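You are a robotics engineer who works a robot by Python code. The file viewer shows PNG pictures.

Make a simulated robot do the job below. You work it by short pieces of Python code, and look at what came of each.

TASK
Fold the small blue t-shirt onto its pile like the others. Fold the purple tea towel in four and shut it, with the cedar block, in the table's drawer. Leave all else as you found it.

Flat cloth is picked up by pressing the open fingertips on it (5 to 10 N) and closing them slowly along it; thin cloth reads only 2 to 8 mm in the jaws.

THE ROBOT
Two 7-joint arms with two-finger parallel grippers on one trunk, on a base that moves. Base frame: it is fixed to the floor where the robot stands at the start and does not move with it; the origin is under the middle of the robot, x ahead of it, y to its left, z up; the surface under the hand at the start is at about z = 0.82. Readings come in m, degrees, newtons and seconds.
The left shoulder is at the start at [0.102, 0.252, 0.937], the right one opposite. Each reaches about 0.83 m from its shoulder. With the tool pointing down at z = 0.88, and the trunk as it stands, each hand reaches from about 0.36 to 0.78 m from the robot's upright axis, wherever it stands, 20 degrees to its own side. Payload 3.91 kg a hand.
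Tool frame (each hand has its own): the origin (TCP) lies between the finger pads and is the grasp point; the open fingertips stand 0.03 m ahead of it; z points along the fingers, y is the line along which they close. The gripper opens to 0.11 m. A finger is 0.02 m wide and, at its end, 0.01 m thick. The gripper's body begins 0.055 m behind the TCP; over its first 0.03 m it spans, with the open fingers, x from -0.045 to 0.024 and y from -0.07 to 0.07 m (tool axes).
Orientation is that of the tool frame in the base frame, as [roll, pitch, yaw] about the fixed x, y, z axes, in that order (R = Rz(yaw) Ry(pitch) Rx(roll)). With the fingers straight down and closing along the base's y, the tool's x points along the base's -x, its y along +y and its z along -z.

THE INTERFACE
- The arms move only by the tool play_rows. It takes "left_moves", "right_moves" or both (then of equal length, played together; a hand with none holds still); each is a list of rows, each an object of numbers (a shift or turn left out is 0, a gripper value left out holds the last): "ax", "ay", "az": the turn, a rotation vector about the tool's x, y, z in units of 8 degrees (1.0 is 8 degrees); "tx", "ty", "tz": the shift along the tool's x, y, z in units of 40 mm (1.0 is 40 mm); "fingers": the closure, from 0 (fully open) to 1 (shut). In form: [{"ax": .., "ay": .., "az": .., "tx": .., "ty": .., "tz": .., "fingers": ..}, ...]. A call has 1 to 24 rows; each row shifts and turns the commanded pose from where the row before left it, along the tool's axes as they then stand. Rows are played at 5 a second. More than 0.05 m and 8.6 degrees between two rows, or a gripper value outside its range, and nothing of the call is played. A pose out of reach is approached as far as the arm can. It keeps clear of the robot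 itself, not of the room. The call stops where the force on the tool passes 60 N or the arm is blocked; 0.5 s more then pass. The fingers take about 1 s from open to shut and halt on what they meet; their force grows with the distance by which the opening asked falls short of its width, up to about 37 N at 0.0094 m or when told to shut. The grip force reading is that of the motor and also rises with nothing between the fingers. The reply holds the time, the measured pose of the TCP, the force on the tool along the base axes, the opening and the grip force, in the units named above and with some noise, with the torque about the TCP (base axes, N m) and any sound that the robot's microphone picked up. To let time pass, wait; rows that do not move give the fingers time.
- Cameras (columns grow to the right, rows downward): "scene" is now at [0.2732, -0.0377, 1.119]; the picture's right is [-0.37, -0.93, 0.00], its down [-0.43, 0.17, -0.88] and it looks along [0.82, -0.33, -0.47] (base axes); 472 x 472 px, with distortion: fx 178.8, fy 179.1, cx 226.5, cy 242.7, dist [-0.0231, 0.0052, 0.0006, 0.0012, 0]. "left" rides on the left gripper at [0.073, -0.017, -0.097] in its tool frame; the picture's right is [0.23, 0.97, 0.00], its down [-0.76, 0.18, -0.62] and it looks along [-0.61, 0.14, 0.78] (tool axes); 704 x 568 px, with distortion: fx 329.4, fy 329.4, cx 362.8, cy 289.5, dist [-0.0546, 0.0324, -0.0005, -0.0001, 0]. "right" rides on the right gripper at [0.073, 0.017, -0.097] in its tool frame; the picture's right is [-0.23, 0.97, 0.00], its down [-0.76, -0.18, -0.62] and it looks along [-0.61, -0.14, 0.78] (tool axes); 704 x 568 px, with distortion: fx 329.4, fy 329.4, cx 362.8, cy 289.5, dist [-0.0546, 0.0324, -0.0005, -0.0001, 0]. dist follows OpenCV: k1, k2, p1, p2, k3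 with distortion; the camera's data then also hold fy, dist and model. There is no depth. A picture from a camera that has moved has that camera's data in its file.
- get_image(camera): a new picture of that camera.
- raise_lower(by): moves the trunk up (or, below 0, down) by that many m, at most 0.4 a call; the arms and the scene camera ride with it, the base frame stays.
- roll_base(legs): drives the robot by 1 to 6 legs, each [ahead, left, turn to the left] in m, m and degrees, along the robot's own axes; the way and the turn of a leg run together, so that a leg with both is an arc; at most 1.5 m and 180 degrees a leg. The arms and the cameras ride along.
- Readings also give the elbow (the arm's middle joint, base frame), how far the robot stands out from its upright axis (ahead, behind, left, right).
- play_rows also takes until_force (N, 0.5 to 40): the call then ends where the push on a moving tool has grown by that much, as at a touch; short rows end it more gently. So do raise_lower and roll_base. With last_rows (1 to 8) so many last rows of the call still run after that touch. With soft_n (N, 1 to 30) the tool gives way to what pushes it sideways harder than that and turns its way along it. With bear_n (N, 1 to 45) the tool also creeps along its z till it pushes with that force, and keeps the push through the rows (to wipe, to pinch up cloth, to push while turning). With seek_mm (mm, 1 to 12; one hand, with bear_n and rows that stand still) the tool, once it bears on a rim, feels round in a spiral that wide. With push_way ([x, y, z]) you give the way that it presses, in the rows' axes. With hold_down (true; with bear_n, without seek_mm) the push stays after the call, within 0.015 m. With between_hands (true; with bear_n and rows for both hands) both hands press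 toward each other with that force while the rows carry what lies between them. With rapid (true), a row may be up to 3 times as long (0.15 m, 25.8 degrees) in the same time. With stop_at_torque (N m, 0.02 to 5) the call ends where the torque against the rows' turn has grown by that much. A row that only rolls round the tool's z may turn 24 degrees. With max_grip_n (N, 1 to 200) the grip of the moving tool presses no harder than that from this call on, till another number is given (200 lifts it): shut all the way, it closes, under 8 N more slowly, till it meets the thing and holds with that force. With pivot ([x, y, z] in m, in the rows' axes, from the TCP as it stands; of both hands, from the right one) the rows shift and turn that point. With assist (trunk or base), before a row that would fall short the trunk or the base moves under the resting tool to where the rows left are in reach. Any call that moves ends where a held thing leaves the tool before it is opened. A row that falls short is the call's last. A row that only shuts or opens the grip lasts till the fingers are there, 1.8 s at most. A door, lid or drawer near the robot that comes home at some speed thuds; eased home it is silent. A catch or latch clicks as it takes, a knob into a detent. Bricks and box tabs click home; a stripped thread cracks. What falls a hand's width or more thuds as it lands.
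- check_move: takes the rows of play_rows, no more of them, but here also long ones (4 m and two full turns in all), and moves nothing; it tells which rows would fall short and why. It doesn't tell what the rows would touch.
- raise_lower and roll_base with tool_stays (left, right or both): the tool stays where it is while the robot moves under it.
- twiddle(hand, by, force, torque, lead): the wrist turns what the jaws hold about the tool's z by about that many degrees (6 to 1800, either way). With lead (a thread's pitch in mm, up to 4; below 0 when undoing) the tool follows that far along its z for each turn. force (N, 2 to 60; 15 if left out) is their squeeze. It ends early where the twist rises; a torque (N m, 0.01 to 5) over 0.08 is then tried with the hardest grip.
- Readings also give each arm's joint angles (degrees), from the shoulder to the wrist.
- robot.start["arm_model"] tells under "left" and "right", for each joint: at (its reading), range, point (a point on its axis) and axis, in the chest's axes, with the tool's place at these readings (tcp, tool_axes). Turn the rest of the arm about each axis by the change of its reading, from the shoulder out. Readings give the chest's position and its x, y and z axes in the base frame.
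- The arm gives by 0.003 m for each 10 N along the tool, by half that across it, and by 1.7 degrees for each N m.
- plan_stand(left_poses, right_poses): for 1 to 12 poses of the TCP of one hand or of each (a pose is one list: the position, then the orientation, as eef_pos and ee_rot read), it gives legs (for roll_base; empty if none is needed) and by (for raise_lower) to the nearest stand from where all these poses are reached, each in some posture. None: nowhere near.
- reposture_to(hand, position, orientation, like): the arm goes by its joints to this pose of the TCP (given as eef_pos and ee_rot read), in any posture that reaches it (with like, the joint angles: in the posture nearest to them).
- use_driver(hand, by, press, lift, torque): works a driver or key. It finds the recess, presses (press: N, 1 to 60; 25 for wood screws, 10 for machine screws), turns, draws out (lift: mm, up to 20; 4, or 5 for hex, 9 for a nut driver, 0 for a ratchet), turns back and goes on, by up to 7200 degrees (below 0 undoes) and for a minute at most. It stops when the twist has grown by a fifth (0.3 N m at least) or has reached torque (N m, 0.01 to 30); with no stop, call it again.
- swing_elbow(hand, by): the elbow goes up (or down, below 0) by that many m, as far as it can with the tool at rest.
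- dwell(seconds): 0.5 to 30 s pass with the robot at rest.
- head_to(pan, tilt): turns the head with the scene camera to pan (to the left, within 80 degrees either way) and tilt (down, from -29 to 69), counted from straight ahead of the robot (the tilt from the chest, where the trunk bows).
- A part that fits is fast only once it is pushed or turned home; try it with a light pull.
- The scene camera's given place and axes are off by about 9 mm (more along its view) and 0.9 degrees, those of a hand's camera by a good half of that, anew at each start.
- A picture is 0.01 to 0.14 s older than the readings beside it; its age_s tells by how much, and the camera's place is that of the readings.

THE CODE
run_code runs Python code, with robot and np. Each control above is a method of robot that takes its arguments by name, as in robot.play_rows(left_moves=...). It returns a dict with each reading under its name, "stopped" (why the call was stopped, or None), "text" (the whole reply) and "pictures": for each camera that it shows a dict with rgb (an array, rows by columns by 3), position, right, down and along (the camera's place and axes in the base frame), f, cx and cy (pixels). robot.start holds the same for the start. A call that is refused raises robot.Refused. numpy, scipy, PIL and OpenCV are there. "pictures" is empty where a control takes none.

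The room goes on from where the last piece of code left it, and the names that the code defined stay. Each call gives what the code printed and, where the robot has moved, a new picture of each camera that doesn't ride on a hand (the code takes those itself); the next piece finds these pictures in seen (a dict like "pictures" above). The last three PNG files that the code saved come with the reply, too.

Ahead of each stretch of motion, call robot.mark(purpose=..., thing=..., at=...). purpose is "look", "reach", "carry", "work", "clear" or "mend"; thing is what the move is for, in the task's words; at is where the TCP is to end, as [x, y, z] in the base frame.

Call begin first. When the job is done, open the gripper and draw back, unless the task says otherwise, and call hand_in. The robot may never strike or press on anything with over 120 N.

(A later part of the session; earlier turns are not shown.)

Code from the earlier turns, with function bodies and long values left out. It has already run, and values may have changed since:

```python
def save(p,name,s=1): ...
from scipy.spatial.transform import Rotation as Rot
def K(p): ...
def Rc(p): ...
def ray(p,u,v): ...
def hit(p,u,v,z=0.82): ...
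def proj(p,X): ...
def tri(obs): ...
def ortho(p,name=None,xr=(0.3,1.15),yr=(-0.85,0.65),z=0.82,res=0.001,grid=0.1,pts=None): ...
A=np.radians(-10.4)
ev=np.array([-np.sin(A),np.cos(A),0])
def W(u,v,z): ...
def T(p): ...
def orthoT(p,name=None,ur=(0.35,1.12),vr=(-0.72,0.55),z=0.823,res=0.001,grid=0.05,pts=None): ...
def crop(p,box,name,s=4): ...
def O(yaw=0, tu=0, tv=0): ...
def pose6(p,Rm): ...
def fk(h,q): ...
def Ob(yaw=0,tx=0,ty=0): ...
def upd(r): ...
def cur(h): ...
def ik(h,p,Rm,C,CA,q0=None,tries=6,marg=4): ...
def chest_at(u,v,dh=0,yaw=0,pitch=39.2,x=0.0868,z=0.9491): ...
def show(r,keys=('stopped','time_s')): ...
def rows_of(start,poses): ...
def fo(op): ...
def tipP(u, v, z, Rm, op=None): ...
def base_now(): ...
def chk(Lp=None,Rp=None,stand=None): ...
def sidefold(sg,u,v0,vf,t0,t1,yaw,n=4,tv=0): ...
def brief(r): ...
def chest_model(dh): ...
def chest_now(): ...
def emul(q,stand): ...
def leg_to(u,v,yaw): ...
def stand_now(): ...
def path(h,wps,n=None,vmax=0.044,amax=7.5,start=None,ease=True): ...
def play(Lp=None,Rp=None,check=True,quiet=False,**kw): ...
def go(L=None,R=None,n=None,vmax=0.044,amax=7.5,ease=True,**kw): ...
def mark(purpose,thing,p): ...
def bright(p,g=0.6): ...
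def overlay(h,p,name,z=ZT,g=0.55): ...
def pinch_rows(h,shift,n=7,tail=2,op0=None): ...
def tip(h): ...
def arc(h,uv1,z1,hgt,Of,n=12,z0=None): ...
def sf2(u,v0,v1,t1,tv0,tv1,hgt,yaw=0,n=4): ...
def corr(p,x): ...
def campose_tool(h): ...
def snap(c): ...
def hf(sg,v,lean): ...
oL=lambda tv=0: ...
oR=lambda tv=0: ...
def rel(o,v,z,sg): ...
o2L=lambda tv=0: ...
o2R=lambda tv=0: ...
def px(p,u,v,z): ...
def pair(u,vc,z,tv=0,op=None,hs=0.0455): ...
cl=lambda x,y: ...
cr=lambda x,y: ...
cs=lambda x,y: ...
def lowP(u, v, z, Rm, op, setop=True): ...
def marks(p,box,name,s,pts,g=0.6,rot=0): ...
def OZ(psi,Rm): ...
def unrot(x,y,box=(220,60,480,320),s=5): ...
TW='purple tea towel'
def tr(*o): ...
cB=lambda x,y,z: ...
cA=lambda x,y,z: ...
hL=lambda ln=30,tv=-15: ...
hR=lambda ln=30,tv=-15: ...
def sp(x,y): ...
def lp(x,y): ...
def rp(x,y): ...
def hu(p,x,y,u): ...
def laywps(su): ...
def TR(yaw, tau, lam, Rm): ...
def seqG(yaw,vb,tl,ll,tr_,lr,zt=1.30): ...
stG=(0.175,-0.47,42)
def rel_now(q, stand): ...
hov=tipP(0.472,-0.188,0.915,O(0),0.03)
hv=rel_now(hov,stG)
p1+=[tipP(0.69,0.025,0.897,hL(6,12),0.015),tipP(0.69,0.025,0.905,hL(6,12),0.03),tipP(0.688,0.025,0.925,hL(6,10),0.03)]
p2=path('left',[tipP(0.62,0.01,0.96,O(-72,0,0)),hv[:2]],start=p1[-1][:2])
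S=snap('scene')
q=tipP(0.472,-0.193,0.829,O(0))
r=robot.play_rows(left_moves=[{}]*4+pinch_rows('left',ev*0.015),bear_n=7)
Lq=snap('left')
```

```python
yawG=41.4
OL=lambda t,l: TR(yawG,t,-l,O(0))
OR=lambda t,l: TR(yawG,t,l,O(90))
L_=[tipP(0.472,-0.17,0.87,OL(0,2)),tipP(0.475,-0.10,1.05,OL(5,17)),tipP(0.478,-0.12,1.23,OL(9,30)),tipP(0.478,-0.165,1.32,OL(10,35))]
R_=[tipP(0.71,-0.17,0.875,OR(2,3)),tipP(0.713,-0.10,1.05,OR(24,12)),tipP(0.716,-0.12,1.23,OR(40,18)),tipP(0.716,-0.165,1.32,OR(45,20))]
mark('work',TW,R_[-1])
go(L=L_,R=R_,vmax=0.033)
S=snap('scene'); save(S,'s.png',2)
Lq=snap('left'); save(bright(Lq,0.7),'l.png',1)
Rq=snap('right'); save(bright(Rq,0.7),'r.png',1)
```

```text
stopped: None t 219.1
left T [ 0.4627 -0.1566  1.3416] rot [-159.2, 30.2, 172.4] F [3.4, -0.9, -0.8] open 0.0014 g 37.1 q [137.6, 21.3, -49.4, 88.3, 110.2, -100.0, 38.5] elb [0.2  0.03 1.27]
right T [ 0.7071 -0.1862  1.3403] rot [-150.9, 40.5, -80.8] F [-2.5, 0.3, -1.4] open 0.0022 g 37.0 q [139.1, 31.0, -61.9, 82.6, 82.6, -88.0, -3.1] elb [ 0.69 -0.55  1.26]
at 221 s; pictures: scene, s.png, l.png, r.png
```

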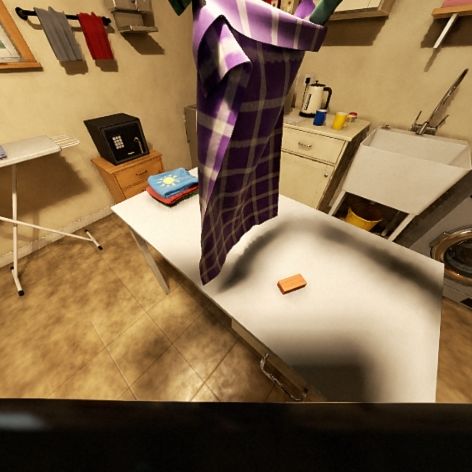

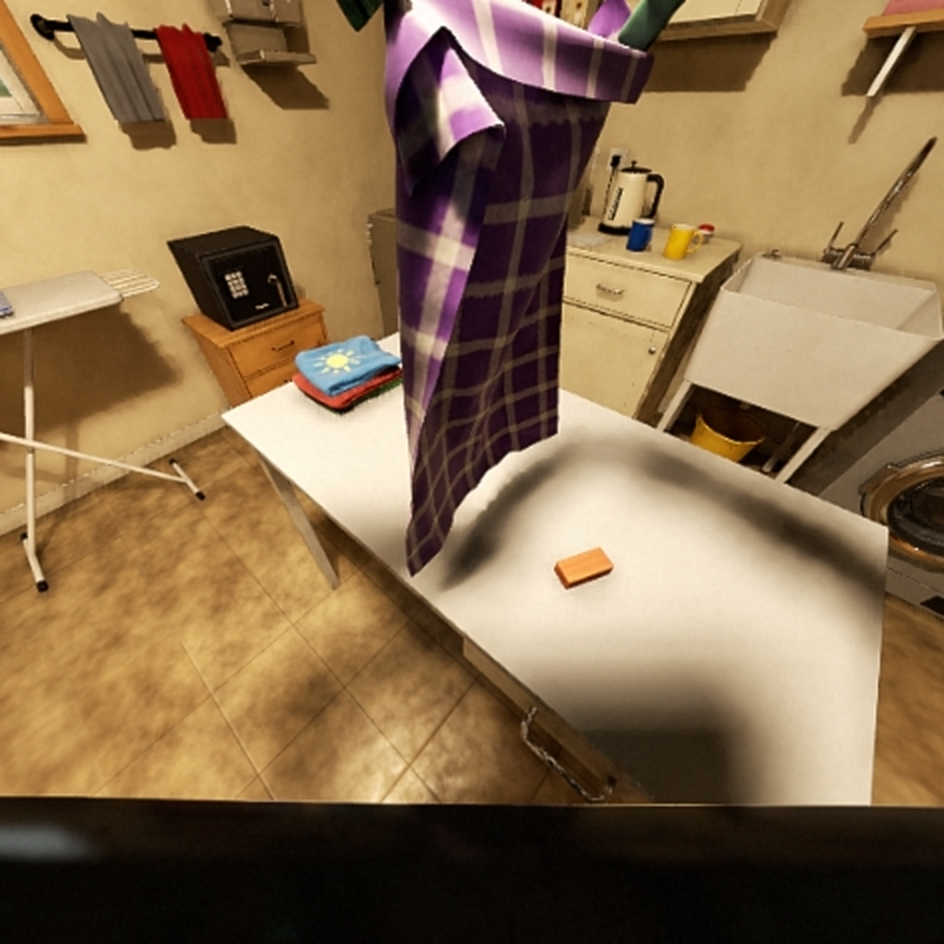

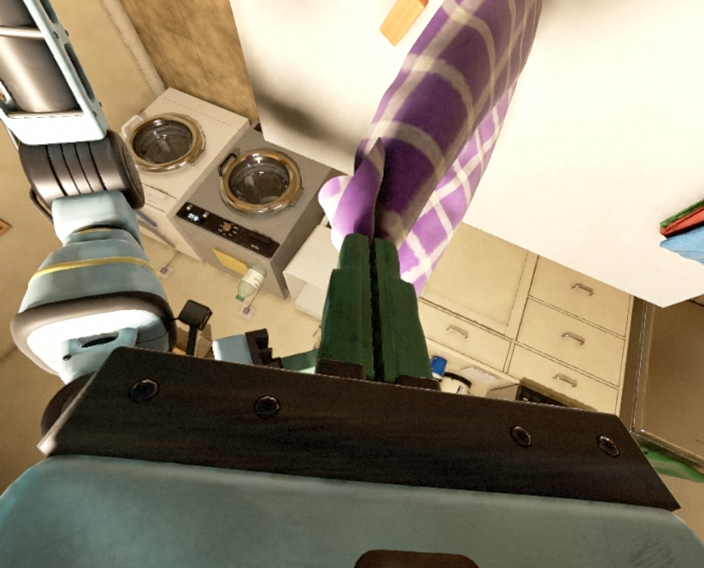

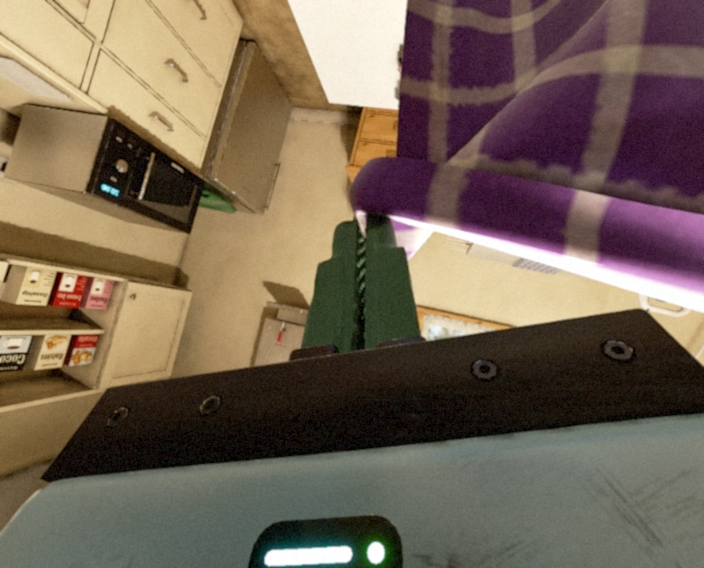

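```python
S16,L16,R16=S,Lq,Rq
crop(bright(S,0.5),(170,0,350,305),'s.png',4)
for z in (0.83,0.85,0.87,0.89):
    print(z,[np.round(T(hit(S,x/2,y/2,z))[:2],3) for x,y in ((412,577),(450,520),(480,472),(556,432))])
```

```text
0.83 [array([ 0.466, -0.128]), array([ 0.578, -0.102]), array([ 0.694, -0.071]), array([ 0.885, -0.116])]
0.85 [array([ 0.46 , -0.137]), array([ 0.567, -0.112]), array([ 0.678, -0.082]), array([ 0.861, -0.126])]
0.87 [array([ 0.454, -0.146]), array([ 0.556, -0.122]), array([ 0.662, -0.094]), array([ 0.837, -0.135])]
0.89 [array([ 0.448, -0.155]), array([ 0.545, -0.132]), array([ 0.646, -0.105]), array([ 0.813, -0.144])]
at 221 s; pictures: s.png
```

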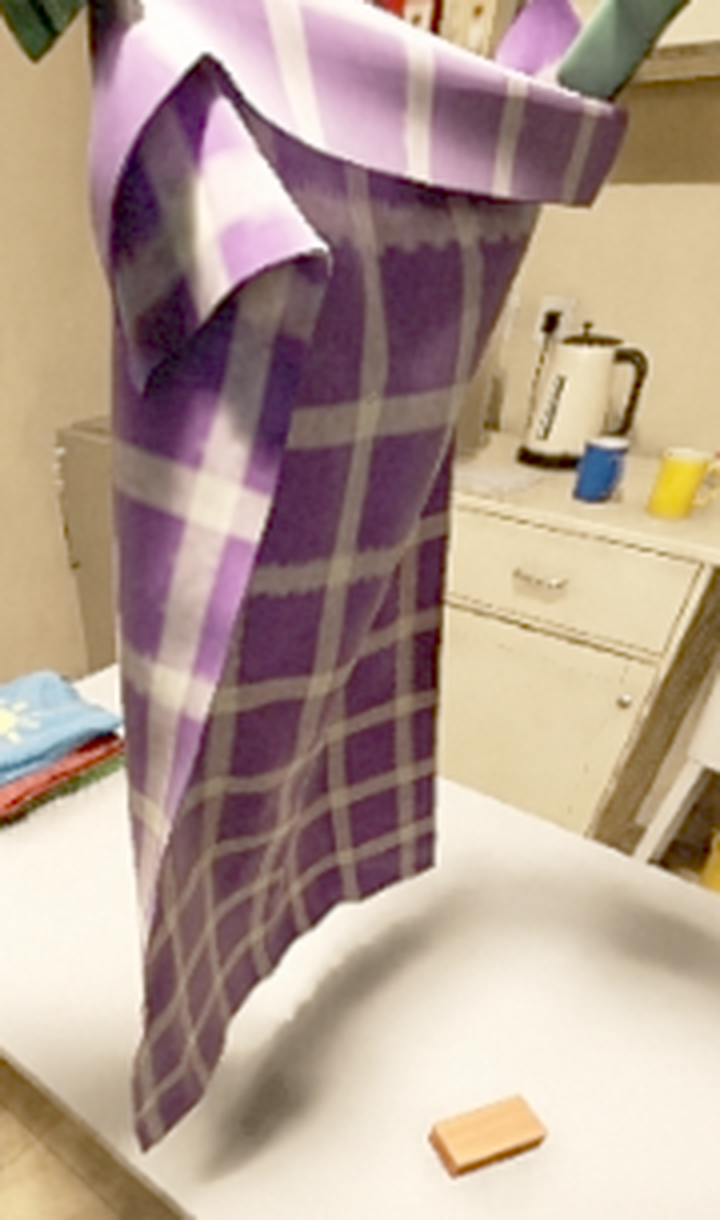

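```python
L_=[tipP(0.470,-0.15,1.255,OL(10,32)),tipP(0.467,-0.04,1.16,OL(15,24)),tipP(0.467,0.065,1.035,OL(22,14))]
R_=[tipP(0.705,-0.15,1.255,OR(42,20)),tipP(0.702,-0.04,1.16,OR(40,20)),tipP(0.702,0.065,1.035,OR(38,20))]
mark('work',TW,R_[-1])
go(L=L_,R=R_,vmax=0.028)
S=snap('scene'); save(S,'s.png',2); orthoT(S,'o.png',ur=(0.35,0.9),vr=(-0.38,0.3),res=0.0007)
Rq=snap('right'); save(bright(Rq,0.7),'r.png',1)
```

```text
stopped: None t 224.5
left T [0.4554 0.0648 1.0613] rot [174.8, 25.5, 165.3] F [1.0, -0.5, -0.4] open 0.0014 g 36.9 q [108.7, 46.5, -61.8, 103.6, 80.1, -88.5, 9.4] elb [0.09 0.09 1.11]
right T [0.6984 0.0466 1.0564] rot [-159.0, 37.7, -86.5] F [-0.6, 0.1, -1.3] open 0.0022 g 36.3 q [117.3, 0.8, -75.6, 48.4, 68.0, -60.3, -6.4] elb [ 0.62 -0.38  1.14]
at 225 s; pictures: scene, s.png, o.png, r.png
```

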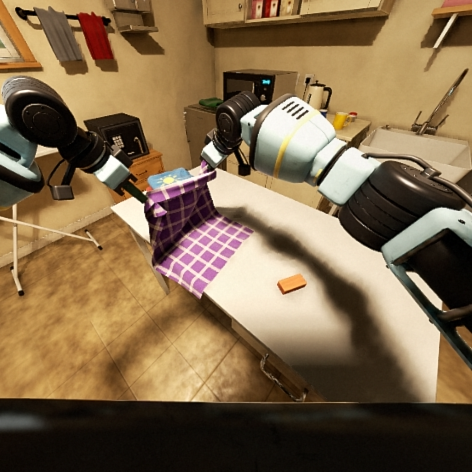

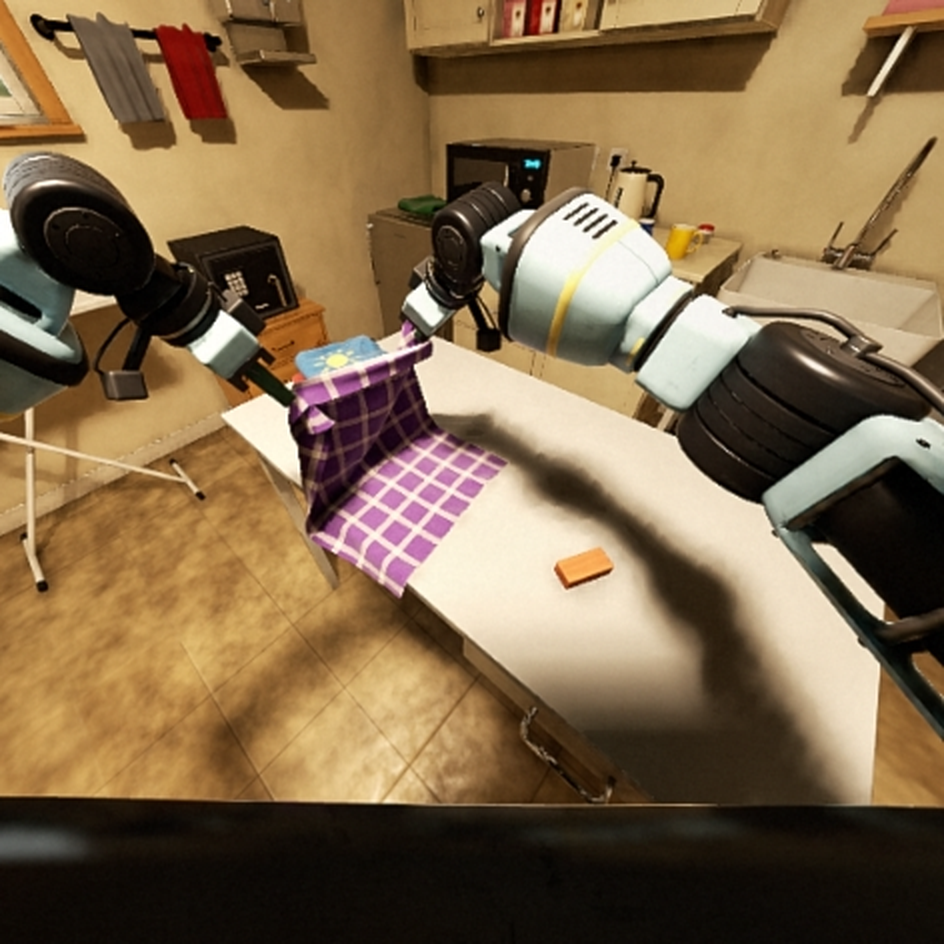

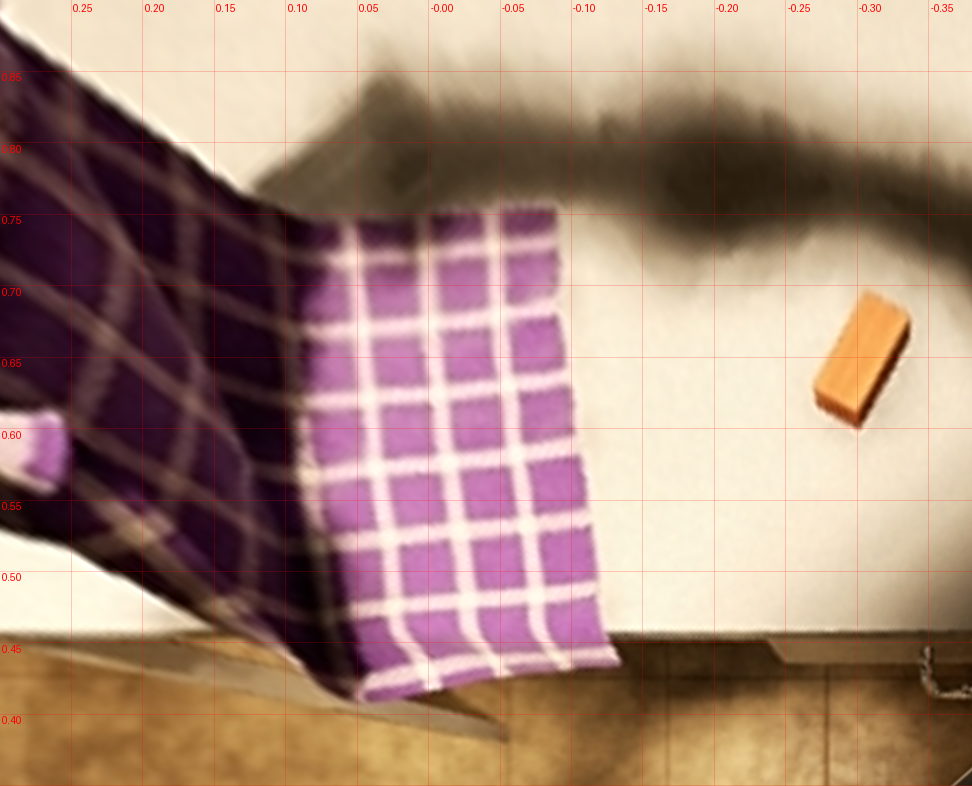

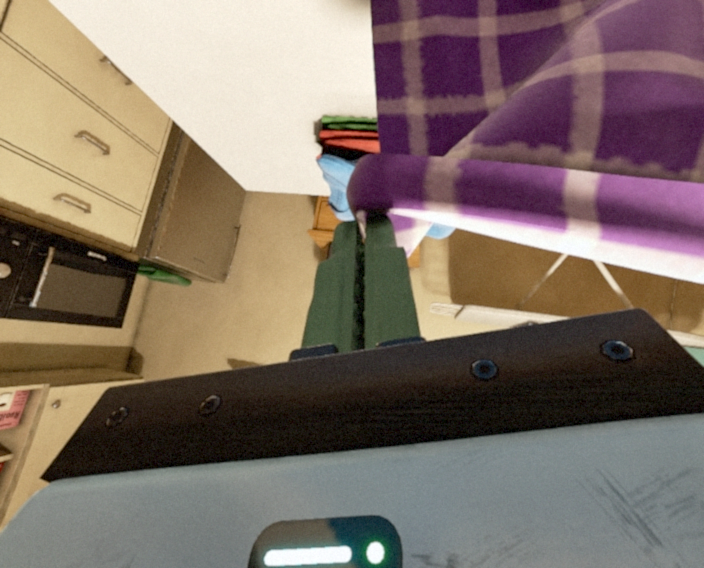

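```python
S17=S
L_=[tipP(0.466,0.015,0.975,O(-3,5,-12)),tipP(0.469,-0.045,0.915,O(-6,-12,-8)),tipP(0.472,-0.078,0.868,O(-7,-22,-5))]
R_=[tipP(0.701,0.035,0.975,O(87,22,-14)),tipP(0.704,-0.022,0.915,O(85,2,-6)),tipP(0.707,-0.054,0.868,O(83,-14,0))]
mark('work',TW,R_[-1])
go(L=L_,R=R_,vmax=0.025)
S=snap('scene'); crop(bright(S,0.8),(120,180,320,330),'s.png',6)
Lq=snap('left'); save(bright(Lq,0.7),'l.png',1.5)
Rq=snap('right'); save(bright(Rq,0.7),'r.png',1.5)
```

```text
NOT PLAYED: right hand would fall short: row 6, 7, 8, 9, 10 (row 6: the arm is stretched; short by 0.022 m and 6.0 degrees; no clear posture reaches the last pose from here; it does with the base 0.1 m ahead and 0.0 to the left and the trunk moved by -0.15; with assist the robot looks for a place from which the rows are in reach)
Traceback (most recent call last):
  File "code113", line 5, in <module>
    go(L=L_,R=R_,vmax=0.025)
    ~~^^^^^^^^^^^^^^^^^^^^^^
  File "code16", line 41, in go
    return play(None if L is None else path('left',L,n,vmax,amax,ease=ease),None if R is None else path('right',R,n,vmax,amax,ease=ease),**kw)
  File "code16", line 32, in play
    if 'fall short' in c['text']: print('NOT PLAYED:',c['text']); raise RuntimeError('reach')
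                                                                  ^^^^^^^^^^^^^^^^^^^^^^^^^^^
RuntimeError: reach
at 225 s; pictures: scene
```

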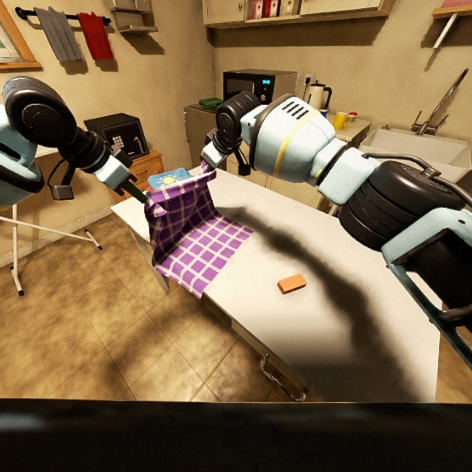

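```python
for tu,tv in [(-10,-20),(-15,-25),(0,-10),(0,0),(-5,-15),(-20,-30),(5,0)]:
    R_=[tipP(0.701,0.035,0.975,O(87,24,-20)),tipP(0.704,-0.022,0.915,O(85,8,min(tv,-12))),tipP(0.707,-0.054,0.868,O(83,tu,tv)),tipP(0.710,-0.054,0.825,O(83,max(tu,0),tv/2))]
    print(tu,tv,brief(chk(L_+[tipP(0.472,-0.079,0.825,O(-7))],R_)))
```

```text
-10 -20 r[3,4|the arm would meet the robot's bod|0.014,5.0]
-15 -25 r[3,4|the arm would meet the robot's bod|0.023,10.0]
0 -10 OK every row is in reach
0 0 r[3,4|the arm is stretched|0.009,3.0]
-5 -15 OK every row is in reach
-20 -30 r[3,4|the arm would meet the robot's bod|0.028,15.0]
5 0 OK every row is in reach
at 225 s; pictures: scene
```

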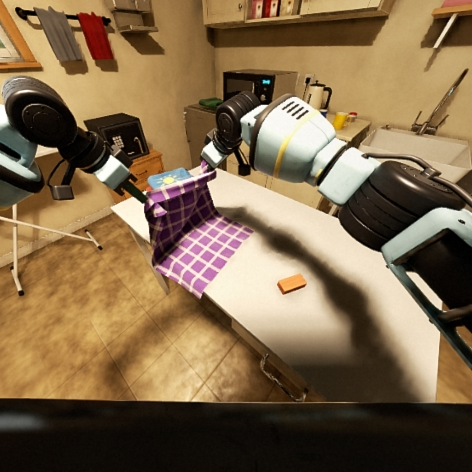

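```python
R_=[tipP(0.701,0.035,0.975,O(87,24,-20)),tipP(0.704,-0.022,0.915,O(85,8,-15)),tipP(0.707,-0.056,0.868,O(83,-5,-15))]
mark('work',TW,R_[-1])
go(L=L_,R=R_,vmax=0.025)
S=snap('scene'); crop(bright(S,0.8),(120,180,320,330),'s.png',6)
Lq=snap('left'); save(bright(Lq,0.7),'l.png',1.5)
Rq=snap('right'); save(bright(Rq,0.7),'r.png',1.5)
```

```text
stopped: None t 227.6
left T [ 0.4695 -0.0674  0.896 ] rot [-158.9, 7.5, 163.2] F [0.3, -0.7, -0.1] open 0.0014 g 37.4 q [94.0, 33.0, -68.9, 96.2, 91.0, -88.4, 10.4] elb [0.15 0.06 1.03]
right T [ 0.6998 -0.0543  0.8971] rot [-164.3, -3.0, -108.7] F [-0.5, 0.2, -1.1] open 0.0022 g 36.7 q [111.0, -11.8, -87.6, 25.2, 68.4, -88.4, -3.0] elb [ 0.56 -0.33  1.1 ]
at 228 s; pictures: scene, s.png, l.png, r.png
```

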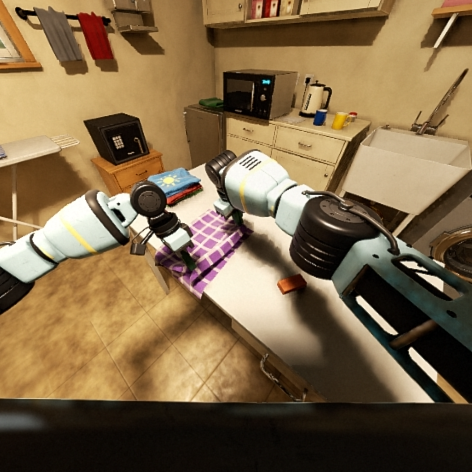

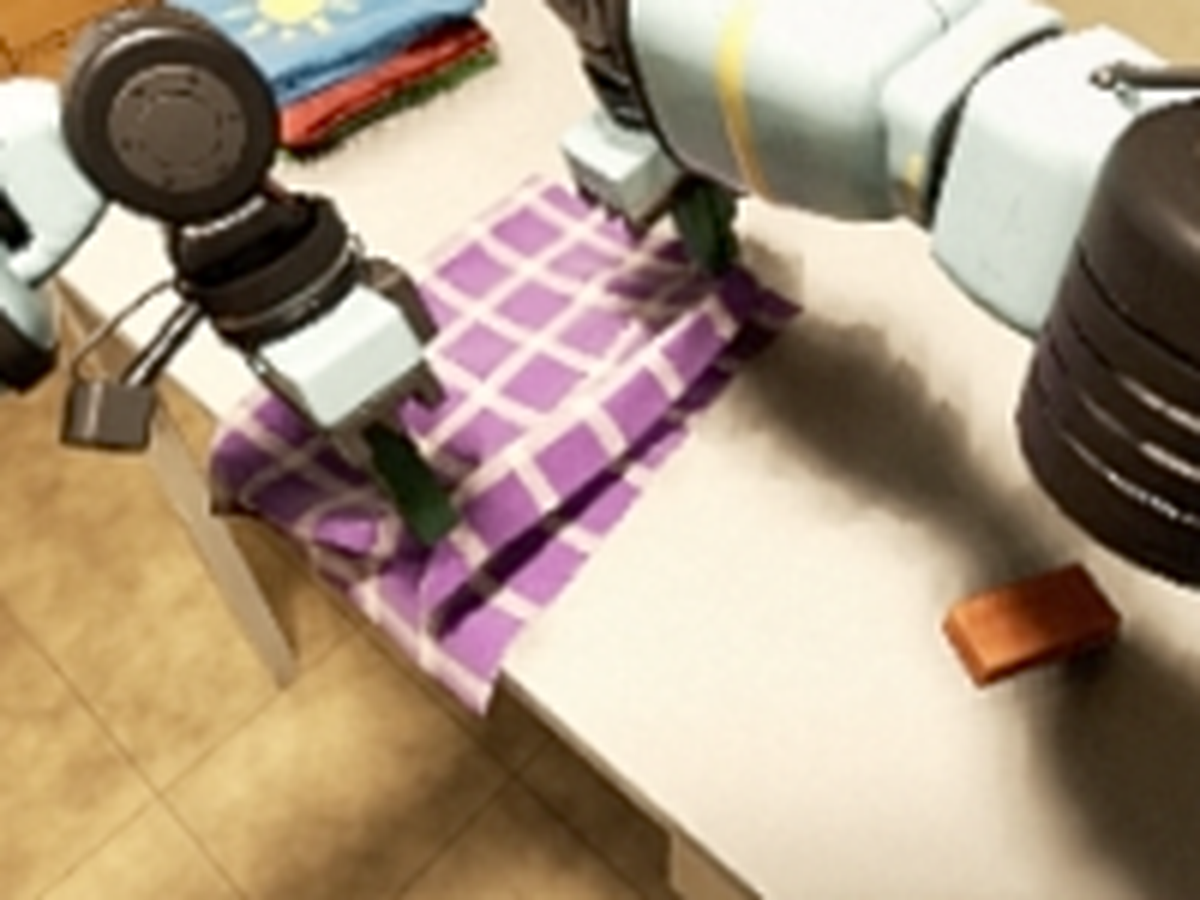

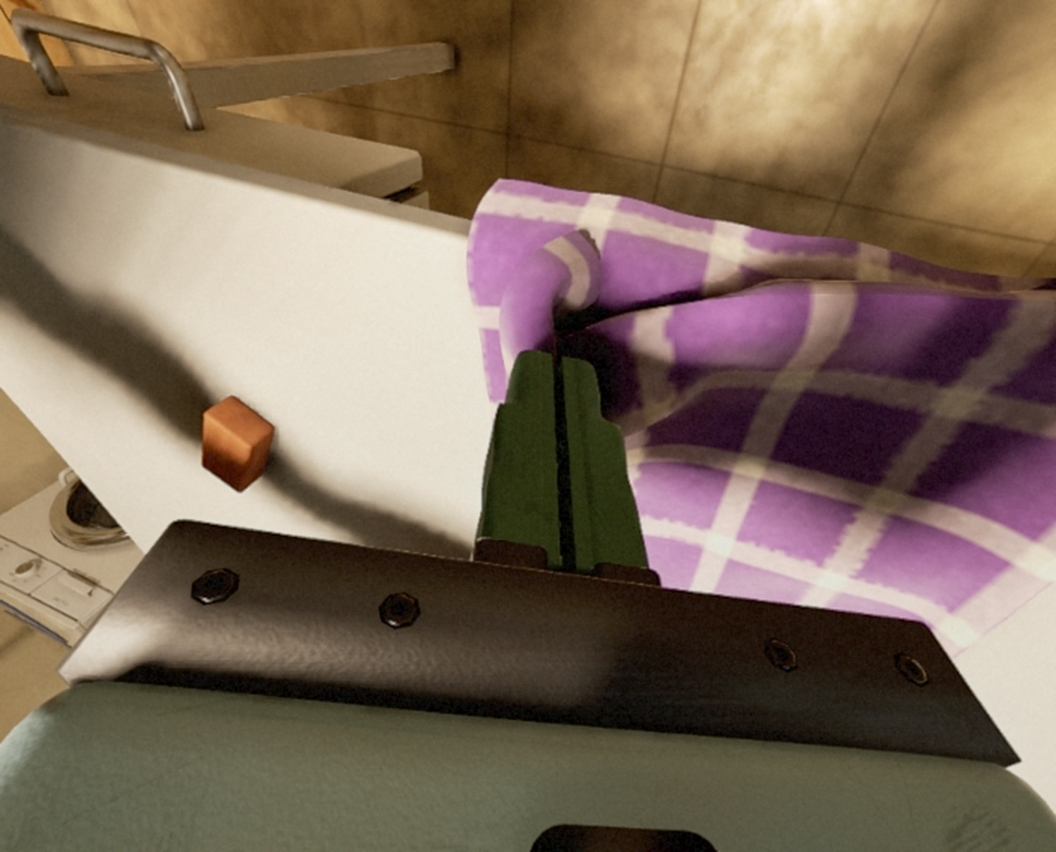

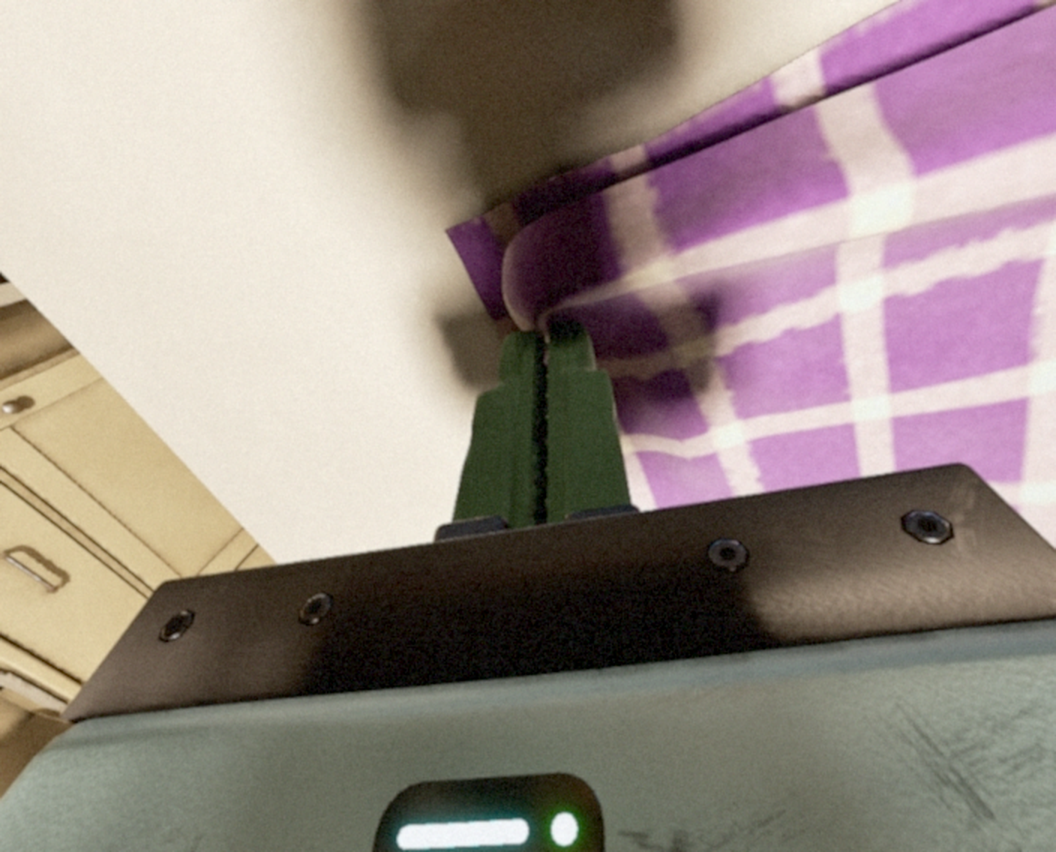

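```python
orthoT(S,'o.png',ur=(0.35,0.85),vr=(-0.25,0.25),res=0.0005,z=0.828)
print([np.round(T(hit(S,120+x/6,180+y/6,0.835)),3) for x,y in ((435,630),(600,470),(735,335))])
print(tr((Lq,590/1.5,232/1.5),(S,120+345/6,180+545/6)))
```

```text
[array([ 0.447, -0.094,  0.835]), array([ 0.569, -0.088,  0.835]), array([ 0.697, -0.081,  0.835])]
(array([ 0.425, -0.065,  0.893]), [0.0068, 0.0068])
at 228 s; pictures: o.png
```

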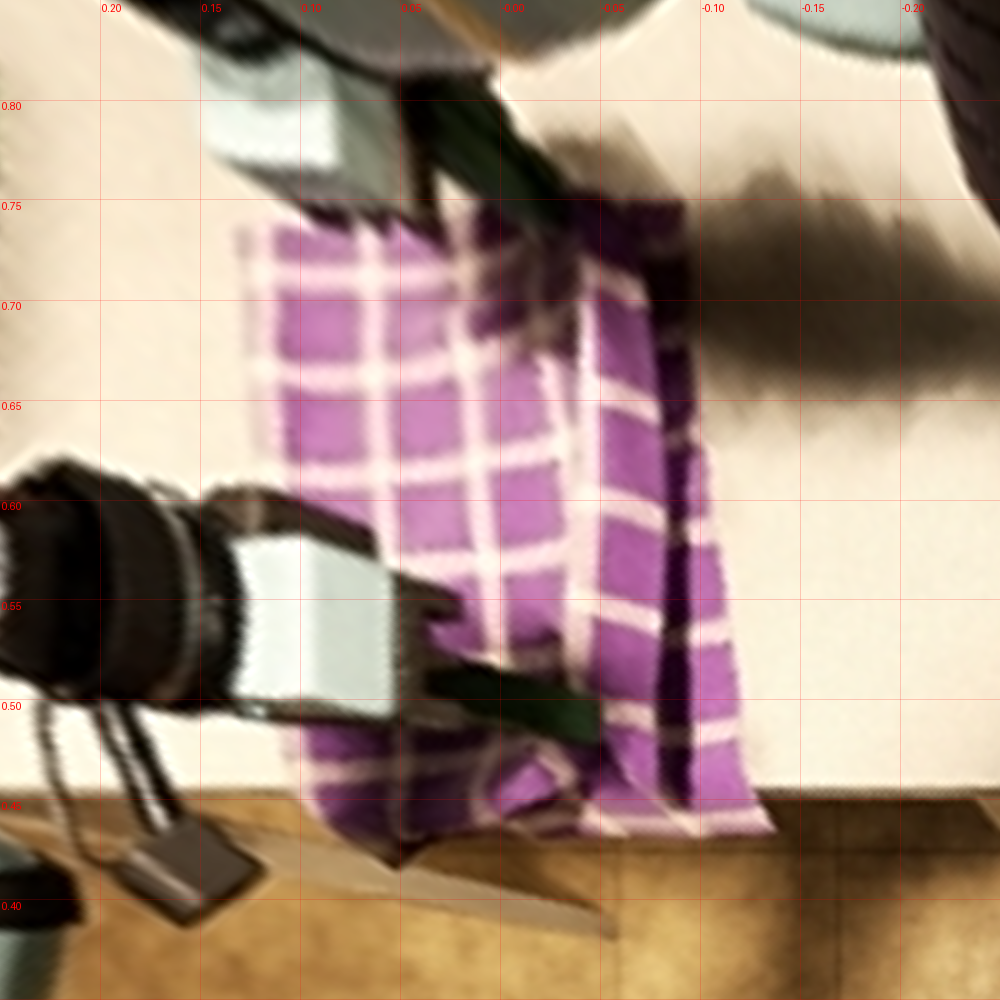

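```python
OLf=O(-7,-4,0); ORf=O(83,2,-9)
Lp=path('left',[tipP(0.467,-0.092,0.857,O(-7,-18,0)),tipP(0.471,-0.083,0.829,OLf)],n=5)
Rp=path('right',[tipP(0.703,-0.065,0.857,O(83,-3,-14)),tipP(0.707,-0.058,0.829,ORf)],n=5)
for s in (0.33,0.66,1.0,1.0):
    Lp.append(tipP(0.471+0.002*s,-0.083-0.014*s,0.829,OLf,0.034*s)); Rp.append(tipP(0.707+0.014*s,-0.058+0.002*s,0.829,ORf,0.034*s))
mark('work',TW,Rp[-1])
play(Lp,Rp,quiet=True)
L_=[tipP(0.472,-0.098,0.87,OLf),tipP(0.44,-0.09,0.95,O(-15,5,-15))]
R_=[tipP(0.718,-0.06,0.87,ORf),tipP(0.66,-0.16,0.97,O(75,15,-22))]
mark('clear',TW,R_[-1])
go(L=L_,R=R_)
S=snap('scene'); orthoT(S,'o.png',ur=(0.35,0.85),vr=(-0.25,0.25),res=0.0005,z=0.826)
Lq=snap('left'); save(bright(Lq,0.8),'l.png',1.5)
Rq=snap('right'); save(bright(Rq,0.8),'r.png',1.5)
```

```text
stopped: None t 231.6
left T [ 0.4322 -0.0925  0.9782] rot [171.0, 13.4, 153.9] F [0.3, -0.4, -0.2] open 0.0342 g 0.1 q [105.5, 36.1, -72.6, 123.8, 73.7, -96.4, 27.6] elb [0.15 0.08 1.09]
right T [ 0.6488 -0.1679  0.9967] rot [-161.6, 19.4, -109.2] F [-0.1, 0.2, -1.1] open 0.0338 g 0.1 q [115.0, 26.4, -82.4, 103.5, 63.7, -92.7, 38.1] elb [ 0.7  -0.5   1.13]
at 232 s; pictures: scene, o.png, l.png, r.png
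```

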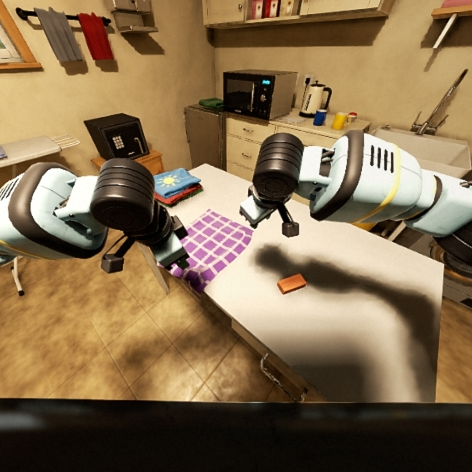

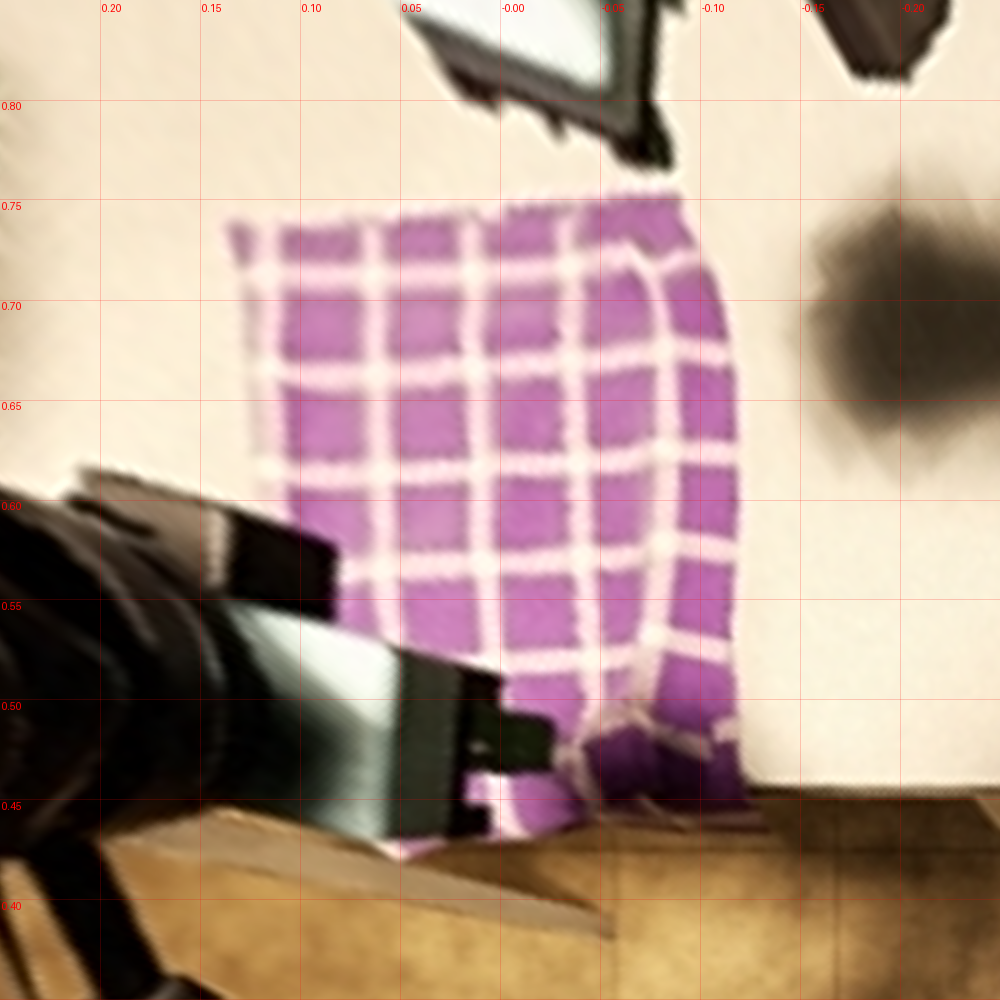

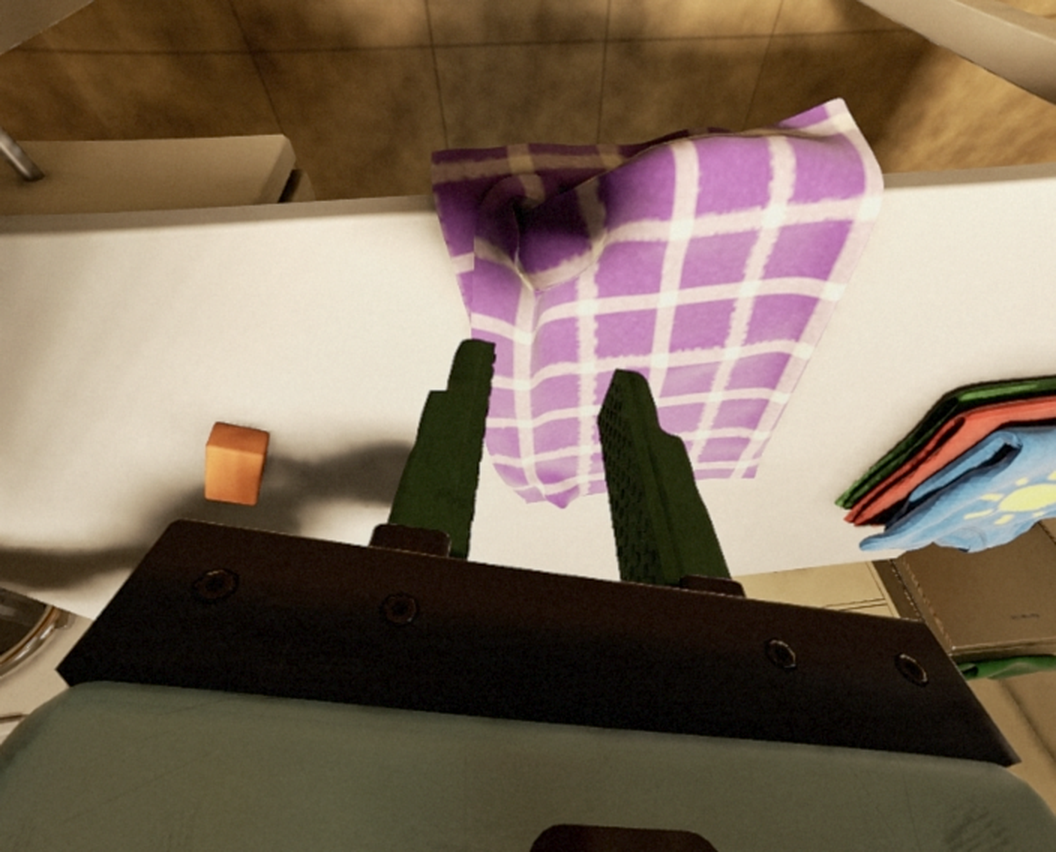

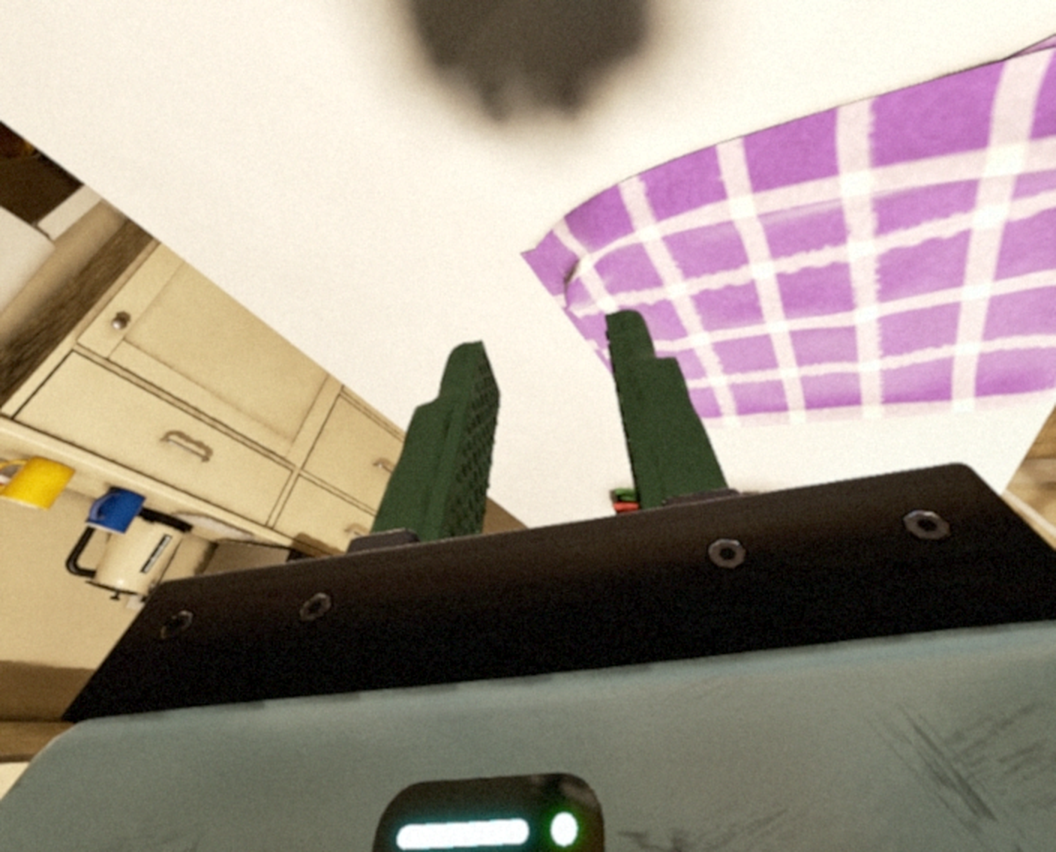

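```python
S18,L18,R18=S,Lq,Rq
crop(bright(Lq,0.5),(270,50,600,270),'l.png',4)
crop(bright(Rq,1.2),(335,90,495,290),'r.png',5)
orthoT(bright(Lq,0.7),'o.png',ur=(0.38,0.80),vr=(-0.2,0.2),res=0.0004,z=0.826)
```

```text
at 232 s; pictures: l.png, r.png, o.png
```

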